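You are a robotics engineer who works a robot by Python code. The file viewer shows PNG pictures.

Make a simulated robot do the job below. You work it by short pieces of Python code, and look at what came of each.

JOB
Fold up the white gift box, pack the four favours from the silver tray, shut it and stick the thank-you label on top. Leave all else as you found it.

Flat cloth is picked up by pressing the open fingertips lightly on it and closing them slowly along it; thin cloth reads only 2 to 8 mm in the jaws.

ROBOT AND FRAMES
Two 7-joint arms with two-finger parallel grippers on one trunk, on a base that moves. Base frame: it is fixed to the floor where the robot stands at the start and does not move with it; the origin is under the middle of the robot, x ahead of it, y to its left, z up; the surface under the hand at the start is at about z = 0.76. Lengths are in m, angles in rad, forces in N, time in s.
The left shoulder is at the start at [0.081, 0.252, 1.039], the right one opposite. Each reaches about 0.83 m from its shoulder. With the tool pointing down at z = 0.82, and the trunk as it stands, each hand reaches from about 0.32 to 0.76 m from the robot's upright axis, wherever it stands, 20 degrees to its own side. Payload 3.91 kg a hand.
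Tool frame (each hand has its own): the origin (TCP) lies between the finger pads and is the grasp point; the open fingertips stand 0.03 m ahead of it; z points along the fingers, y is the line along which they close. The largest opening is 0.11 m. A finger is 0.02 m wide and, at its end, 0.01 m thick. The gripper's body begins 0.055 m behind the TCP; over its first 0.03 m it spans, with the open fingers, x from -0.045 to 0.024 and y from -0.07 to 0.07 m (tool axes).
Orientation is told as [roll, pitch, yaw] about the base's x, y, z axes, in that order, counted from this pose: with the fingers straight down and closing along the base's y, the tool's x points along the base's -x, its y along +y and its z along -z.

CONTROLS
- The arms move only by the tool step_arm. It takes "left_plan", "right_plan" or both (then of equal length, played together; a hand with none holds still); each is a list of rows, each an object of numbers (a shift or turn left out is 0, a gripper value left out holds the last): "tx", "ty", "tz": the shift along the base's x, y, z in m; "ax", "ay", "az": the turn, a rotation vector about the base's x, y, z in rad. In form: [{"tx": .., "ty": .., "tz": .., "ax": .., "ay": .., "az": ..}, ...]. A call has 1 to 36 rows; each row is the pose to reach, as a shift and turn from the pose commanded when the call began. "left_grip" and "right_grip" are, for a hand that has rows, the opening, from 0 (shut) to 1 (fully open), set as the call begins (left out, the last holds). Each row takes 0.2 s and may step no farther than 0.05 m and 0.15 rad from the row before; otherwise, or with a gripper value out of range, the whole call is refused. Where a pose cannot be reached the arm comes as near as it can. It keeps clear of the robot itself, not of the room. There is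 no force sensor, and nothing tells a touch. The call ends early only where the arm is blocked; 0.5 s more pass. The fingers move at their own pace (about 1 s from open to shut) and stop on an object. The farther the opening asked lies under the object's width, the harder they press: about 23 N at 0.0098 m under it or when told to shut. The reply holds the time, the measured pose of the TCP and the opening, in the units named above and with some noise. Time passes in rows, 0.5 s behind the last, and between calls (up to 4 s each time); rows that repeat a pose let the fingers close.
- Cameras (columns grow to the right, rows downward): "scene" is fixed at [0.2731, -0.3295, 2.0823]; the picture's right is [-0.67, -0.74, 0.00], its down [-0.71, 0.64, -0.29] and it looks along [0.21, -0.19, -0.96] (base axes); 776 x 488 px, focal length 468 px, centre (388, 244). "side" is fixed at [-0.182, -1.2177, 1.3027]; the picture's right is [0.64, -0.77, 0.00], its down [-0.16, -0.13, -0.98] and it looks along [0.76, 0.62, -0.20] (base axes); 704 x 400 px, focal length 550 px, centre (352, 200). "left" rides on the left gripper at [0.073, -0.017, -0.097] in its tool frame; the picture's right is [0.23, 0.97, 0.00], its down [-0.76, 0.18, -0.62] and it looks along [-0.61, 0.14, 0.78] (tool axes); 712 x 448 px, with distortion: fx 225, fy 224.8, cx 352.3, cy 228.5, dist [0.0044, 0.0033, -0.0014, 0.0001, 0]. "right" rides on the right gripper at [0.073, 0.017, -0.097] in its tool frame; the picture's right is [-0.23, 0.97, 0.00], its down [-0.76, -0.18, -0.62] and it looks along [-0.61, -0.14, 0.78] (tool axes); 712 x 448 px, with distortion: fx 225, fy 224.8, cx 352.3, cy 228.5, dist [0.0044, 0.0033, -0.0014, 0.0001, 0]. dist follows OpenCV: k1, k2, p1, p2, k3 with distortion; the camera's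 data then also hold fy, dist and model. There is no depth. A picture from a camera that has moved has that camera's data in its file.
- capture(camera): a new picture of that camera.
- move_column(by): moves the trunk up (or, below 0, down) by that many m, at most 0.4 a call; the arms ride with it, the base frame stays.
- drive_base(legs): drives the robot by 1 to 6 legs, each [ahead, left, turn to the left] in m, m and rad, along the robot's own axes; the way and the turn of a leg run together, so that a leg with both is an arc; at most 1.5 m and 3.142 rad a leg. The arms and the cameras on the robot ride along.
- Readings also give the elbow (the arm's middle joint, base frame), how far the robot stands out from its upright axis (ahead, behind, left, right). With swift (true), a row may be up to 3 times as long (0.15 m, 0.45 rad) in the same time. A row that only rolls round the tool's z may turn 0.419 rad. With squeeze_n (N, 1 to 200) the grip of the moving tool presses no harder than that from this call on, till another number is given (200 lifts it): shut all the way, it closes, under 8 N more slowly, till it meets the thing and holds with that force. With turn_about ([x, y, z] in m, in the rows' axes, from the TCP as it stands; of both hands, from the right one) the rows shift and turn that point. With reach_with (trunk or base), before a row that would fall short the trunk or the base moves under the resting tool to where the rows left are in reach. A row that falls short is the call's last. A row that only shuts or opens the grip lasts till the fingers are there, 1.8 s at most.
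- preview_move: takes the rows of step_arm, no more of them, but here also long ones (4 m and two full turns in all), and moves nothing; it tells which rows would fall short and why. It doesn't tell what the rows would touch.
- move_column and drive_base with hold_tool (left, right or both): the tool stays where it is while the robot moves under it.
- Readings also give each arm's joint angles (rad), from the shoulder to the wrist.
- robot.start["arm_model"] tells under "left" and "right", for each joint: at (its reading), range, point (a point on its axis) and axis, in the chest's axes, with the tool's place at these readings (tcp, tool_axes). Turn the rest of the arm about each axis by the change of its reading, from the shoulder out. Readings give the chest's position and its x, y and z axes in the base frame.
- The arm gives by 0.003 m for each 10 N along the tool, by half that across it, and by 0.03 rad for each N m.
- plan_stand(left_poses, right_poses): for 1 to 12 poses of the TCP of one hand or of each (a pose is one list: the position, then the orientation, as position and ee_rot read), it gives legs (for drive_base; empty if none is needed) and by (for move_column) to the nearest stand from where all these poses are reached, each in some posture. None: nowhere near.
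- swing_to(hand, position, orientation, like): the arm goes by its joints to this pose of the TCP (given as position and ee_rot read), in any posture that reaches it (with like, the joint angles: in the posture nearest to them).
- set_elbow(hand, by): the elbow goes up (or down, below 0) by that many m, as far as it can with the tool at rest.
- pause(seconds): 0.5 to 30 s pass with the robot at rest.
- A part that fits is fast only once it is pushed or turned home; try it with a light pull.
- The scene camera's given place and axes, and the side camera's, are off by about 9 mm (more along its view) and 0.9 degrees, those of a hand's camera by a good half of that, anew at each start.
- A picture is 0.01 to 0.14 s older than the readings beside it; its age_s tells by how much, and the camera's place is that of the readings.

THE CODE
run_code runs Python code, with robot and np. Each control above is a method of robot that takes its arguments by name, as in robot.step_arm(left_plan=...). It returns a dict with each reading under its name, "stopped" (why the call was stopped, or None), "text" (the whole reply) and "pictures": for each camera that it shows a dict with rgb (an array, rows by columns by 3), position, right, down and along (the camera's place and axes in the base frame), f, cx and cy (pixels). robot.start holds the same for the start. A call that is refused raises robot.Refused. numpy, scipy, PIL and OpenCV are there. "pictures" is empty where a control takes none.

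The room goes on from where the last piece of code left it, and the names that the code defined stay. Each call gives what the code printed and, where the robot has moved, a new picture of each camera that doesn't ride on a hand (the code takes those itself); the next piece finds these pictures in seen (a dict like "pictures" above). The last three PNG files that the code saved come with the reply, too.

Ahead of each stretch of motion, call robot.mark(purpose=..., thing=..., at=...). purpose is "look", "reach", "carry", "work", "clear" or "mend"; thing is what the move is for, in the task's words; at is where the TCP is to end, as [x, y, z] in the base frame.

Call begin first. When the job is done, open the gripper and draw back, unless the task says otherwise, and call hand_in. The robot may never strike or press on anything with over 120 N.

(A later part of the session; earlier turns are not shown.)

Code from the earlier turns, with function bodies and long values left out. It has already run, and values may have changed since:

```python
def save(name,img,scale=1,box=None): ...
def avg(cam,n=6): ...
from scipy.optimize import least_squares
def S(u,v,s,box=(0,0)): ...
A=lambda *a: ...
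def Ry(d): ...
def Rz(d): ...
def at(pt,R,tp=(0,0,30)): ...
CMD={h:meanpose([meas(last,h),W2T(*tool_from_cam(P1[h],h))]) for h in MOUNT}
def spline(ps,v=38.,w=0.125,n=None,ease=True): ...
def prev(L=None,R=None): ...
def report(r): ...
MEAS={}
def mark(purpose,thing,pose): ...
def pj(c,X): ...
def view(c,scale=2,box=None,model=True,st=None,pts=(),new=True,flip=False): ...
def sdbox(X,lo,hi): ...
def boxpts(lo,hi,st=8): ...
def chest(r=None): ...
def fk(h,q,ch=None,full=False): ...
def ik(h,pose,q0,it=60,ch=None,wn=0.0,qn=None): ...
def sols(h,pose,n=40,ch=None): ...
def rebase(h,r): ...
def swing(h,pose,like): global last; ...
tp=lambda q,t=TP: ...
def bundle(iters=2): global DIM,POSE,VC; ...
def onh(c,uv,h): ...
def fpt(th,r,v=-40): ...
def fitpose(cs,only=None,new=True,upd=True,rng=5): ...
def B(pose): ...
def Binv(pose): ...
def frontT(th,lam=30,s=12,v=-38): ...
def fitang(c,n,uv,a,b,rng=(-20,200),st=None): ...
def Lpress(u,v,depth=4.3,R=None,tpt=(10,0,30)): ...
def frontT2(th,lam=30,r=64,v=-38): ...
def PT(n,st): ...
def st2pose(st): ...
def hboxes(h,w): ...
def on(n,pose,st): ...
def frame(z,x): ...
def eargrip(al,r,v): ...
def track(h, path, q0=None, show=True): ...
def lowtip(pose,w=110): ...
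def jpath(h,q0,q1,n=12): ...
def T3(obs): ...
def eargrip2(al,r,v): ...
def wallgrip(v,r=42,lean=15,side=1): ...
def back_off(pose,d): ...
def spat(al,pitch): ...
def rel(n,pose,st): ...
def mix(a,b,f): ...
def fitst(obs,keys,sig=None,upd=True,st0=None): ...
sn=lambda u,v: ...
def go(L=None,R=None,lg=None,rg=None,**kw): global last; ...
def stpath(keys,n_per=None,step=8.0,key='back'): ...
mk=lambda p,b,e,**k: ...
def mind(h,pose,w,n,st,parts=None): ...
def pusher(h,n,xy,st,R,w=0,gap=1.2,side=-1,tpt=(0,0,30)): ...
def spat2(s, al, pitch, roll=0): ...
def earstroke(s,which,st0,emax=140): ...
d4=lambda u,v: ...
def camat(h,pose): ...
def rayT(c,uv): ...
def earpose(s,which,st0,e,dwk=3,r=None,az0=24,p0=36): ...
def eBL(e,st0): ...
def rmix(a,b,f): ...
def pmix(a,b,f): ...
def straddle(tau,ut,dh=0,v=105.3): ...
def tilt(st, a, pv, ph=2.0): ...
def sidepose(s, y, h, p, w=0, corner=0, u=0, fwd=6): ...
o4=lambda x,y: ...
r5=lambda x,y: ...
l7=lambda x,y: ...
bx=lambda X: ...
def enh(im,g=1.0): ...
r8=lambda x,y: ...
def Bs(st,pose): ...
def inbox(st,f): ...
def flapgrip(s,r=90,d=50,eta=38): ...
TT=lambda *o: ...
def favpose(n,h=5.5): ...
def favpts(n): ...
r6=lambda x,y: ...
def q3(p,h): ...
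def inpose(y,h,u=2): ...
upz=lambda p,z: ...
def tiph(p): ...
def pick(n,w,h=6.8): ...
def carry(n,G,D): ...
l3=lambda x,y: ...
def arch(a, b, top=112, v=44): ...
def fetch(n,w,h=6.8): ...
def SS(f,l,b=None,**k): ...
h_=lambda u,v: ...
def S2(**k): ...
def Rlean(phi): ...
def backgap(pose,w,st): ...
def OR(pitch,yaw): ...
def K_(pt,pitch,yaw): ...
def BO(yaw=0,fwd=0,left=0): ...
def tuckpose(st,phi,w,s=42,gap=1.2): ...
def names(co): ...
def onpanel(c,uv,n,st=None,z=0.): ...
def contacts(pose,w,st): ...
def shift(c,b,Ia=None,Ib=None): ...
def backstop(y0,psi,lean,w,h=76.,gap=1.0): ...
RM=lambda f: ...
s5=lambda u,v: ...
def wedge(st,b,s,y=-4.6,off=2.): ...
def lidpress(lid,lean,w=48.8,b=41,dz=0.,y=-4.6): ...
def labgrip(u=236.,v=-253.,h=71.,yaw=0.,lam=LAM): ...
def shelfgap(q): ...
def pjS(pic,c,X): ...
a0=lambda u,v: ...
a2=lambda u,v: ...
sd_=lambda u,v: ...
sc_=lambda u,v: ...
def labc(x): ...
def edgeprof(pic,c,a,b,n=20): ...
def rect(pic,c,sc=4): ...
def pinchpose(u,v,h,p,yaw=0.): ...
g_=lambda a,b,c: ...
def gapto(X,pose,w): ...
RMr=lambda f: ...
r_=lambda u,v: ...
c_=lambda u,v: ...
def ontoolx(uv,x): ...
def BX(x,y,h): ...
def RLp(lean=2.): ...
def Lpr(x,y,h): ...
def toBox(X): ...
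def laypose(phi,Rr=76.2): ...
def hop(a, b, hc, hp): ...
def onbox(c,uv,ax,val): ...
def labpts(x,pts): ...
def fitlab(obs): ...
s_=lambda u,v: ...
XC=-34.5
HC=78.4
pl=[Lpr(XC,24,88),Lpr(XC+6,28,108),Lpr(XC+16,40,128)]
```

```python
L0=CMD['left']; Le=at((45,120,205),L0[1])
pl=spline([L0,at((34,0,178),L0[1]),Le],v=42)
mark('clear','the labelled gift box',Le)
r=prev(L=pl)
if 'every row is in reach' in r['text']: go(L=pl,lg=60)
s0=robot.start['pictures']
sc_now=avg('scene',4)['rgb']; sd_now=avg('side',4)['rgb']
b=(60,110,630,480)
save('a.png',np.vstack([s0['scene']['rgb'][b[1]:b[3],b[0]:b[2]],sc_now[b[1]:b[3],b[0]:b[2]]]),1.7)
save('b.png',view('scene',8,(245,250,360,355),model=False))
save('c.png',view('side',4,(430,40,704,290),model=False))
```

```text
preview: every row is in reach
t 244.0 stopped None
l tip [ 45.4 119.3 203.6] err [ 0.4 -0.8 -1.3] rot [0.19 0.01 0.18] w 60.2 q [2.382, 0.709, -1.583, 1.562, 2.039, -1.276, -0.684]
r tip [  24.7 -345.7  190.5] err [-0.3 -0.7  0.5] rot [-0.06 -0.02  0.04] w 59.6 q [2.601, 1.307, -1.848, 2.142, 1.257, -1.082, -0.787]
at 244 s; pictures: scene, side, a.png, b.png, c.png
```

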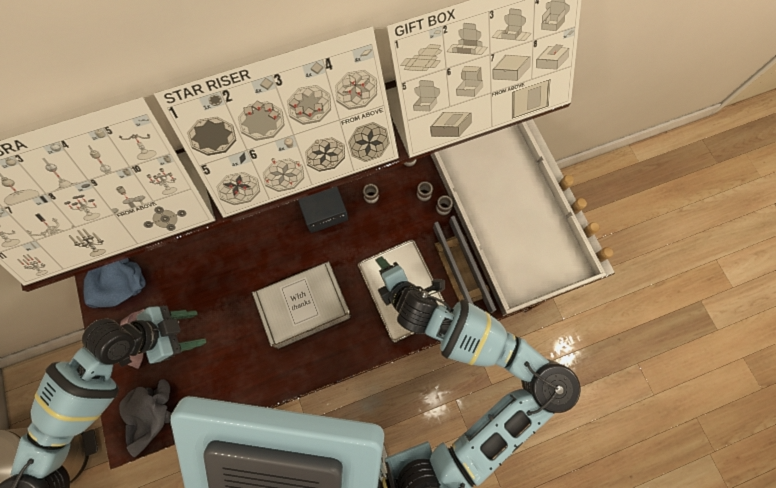

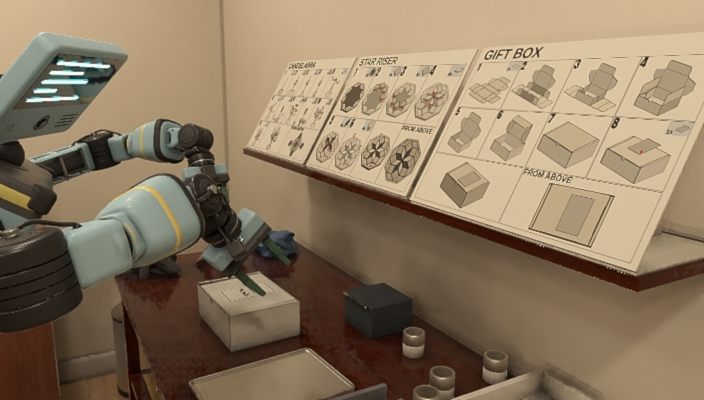

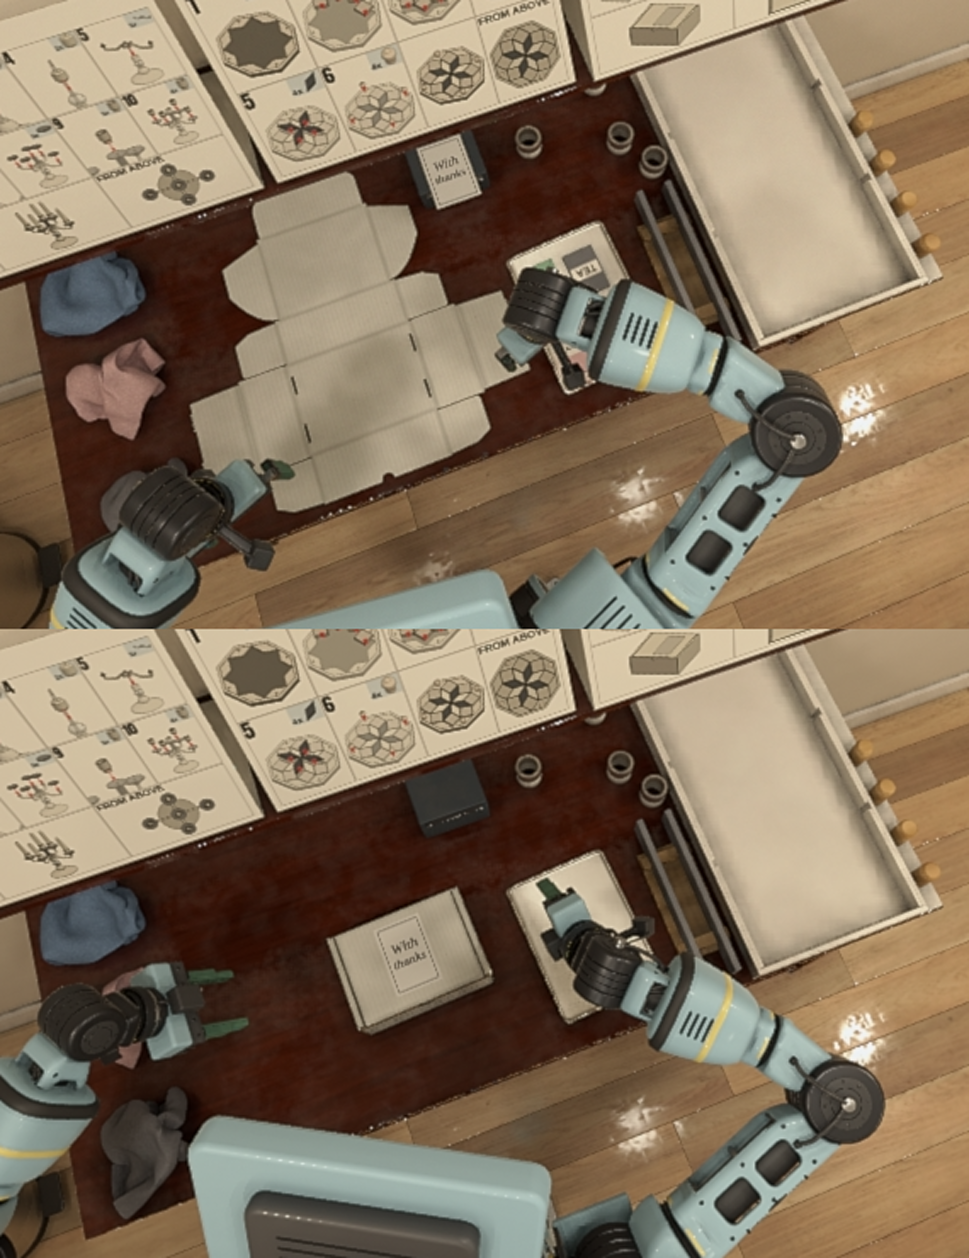

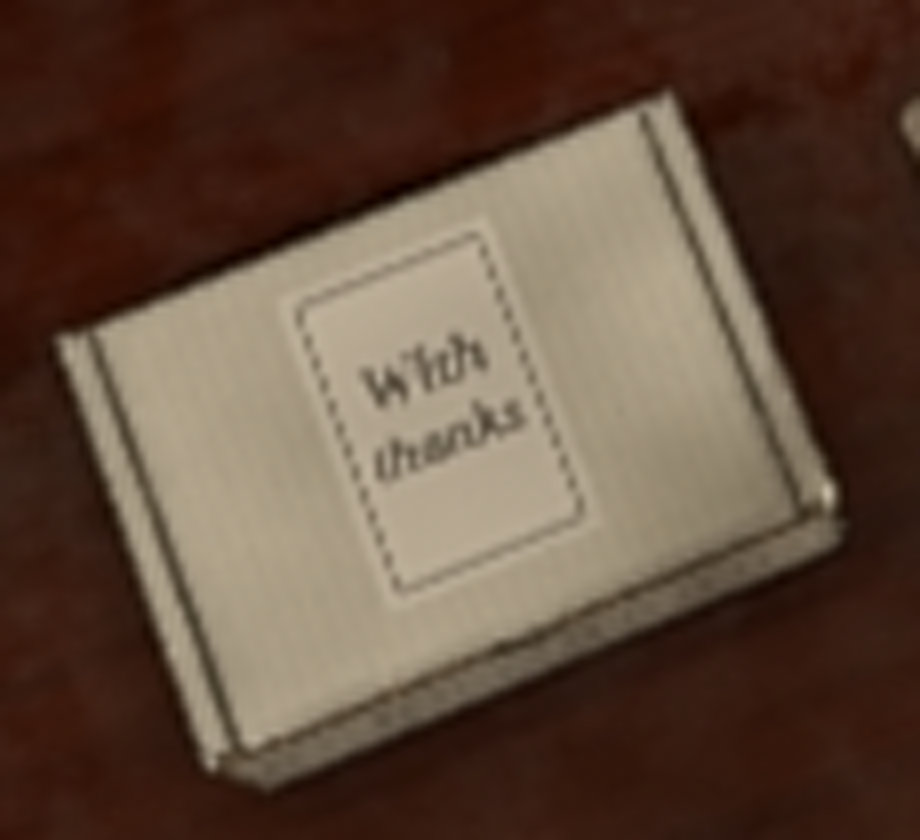

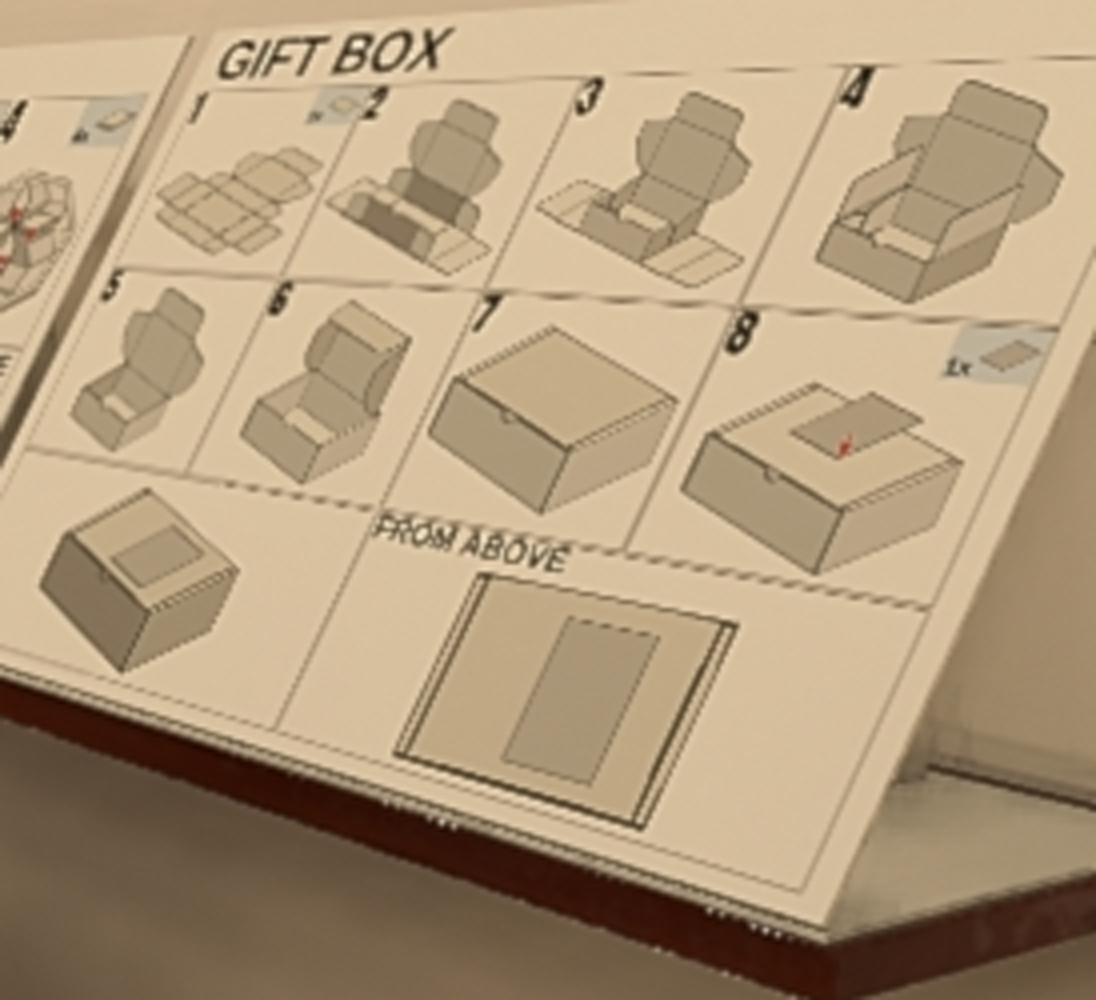

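```python
I0={c:avg(c,4)['rgb'].astype(np.float32) for c in ['left','side']}
r=robot.pause(seconds=2); report(r)
I1={c:avg(c,4)['rgb'].astype(np.float32) for c in ['left','side']}
print('lid front edge shift px',shift('side',(196,278,232,322)),'label',shift('side',(218,288,245,305)))
save('a.png',view('left',3,(190,0,500,260),model=False)); save('b.png',view('side',8,(185,255,315,360),model=False))
```

```text
l tip [ 45.4 118.9 203.6] err [ 0.4 -1.2 -1.3] rot [ 0.26 -0.04  0.27] w 60.2 q [2.382, 0.709, -1.585, 1.562, 2.039, -1.278, -0.682]
r tip [  24.7 -345.7  190.5] err [-0.3 -0.7  0.5] rot [-0.03 -0.01  0.01] w 59.6 q [2.601, 1.307, -1.848, 2.142, 1.257, -1.082, -0.787]
lid front edge shift px [0. 0.] label [ 0. -0.]
at 246 s; pictures: scene, side, a.png, b.png
```

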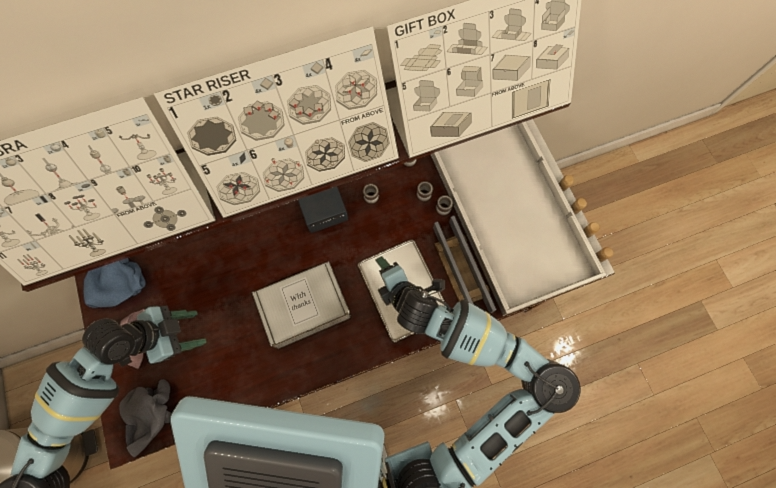

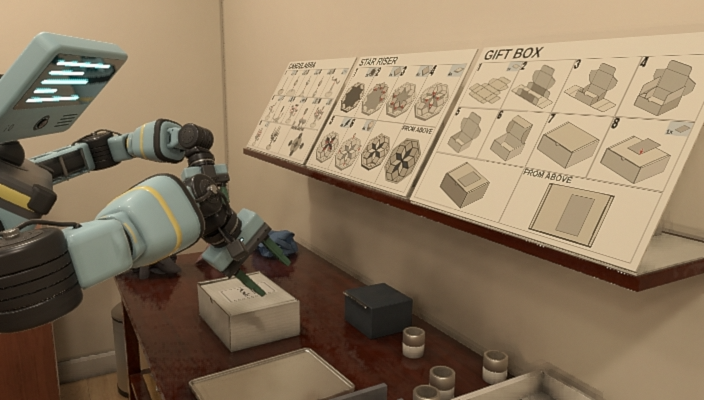

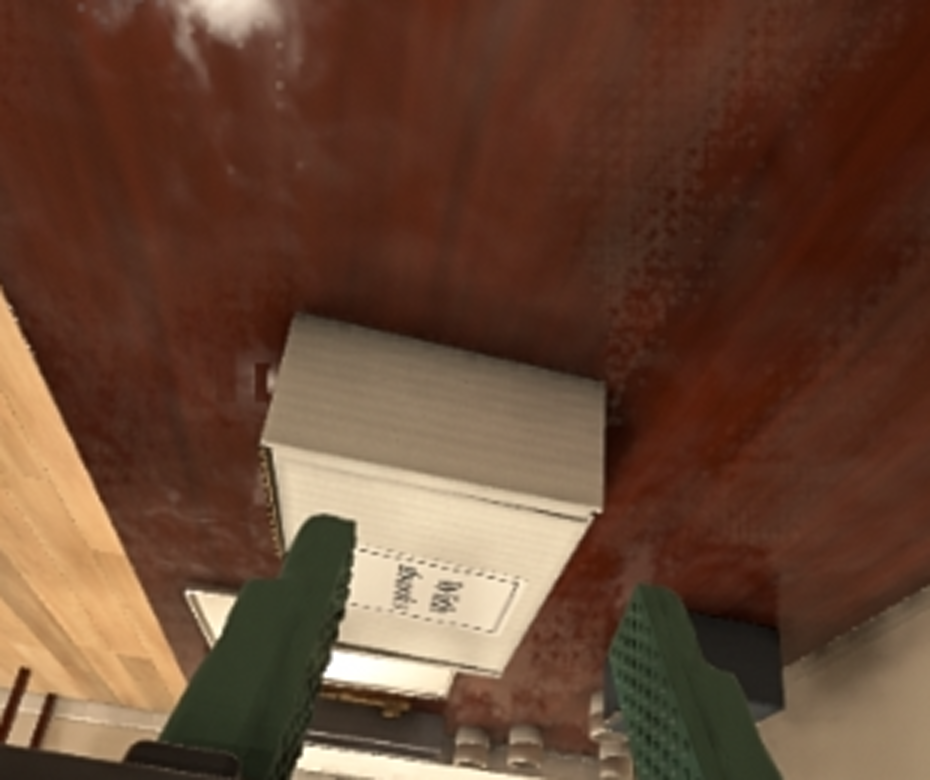

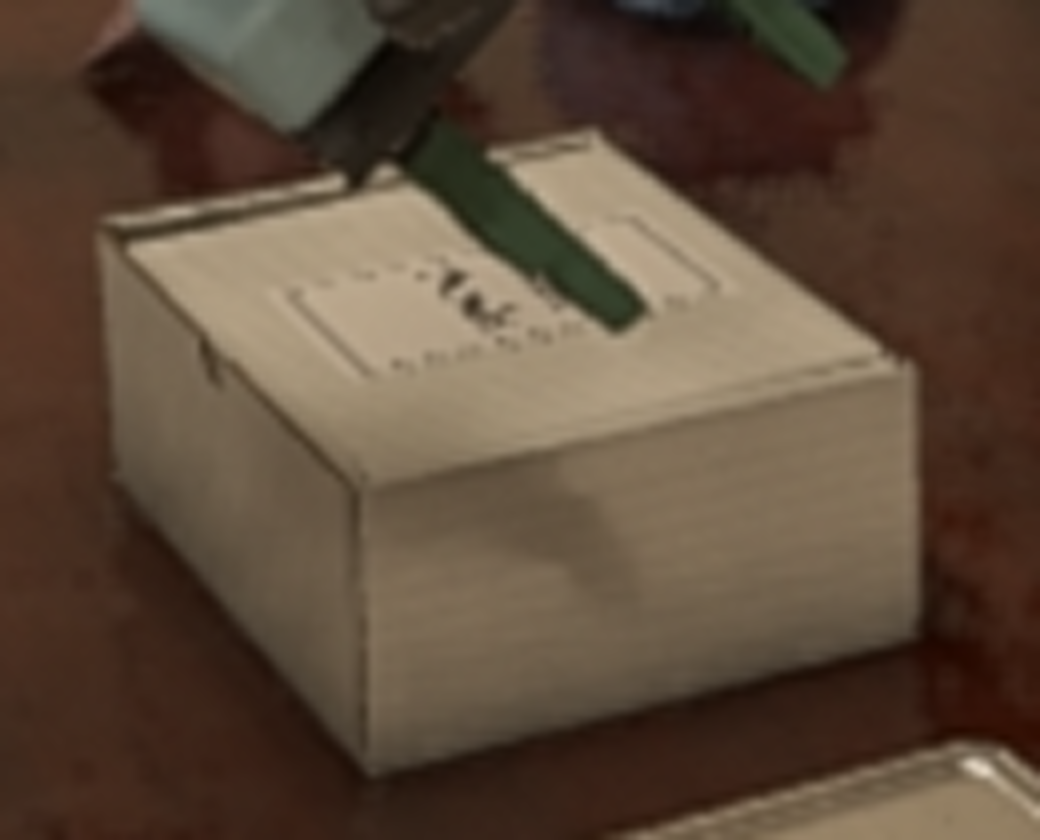

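Request:
hand_in()

```text
Handed in.
```

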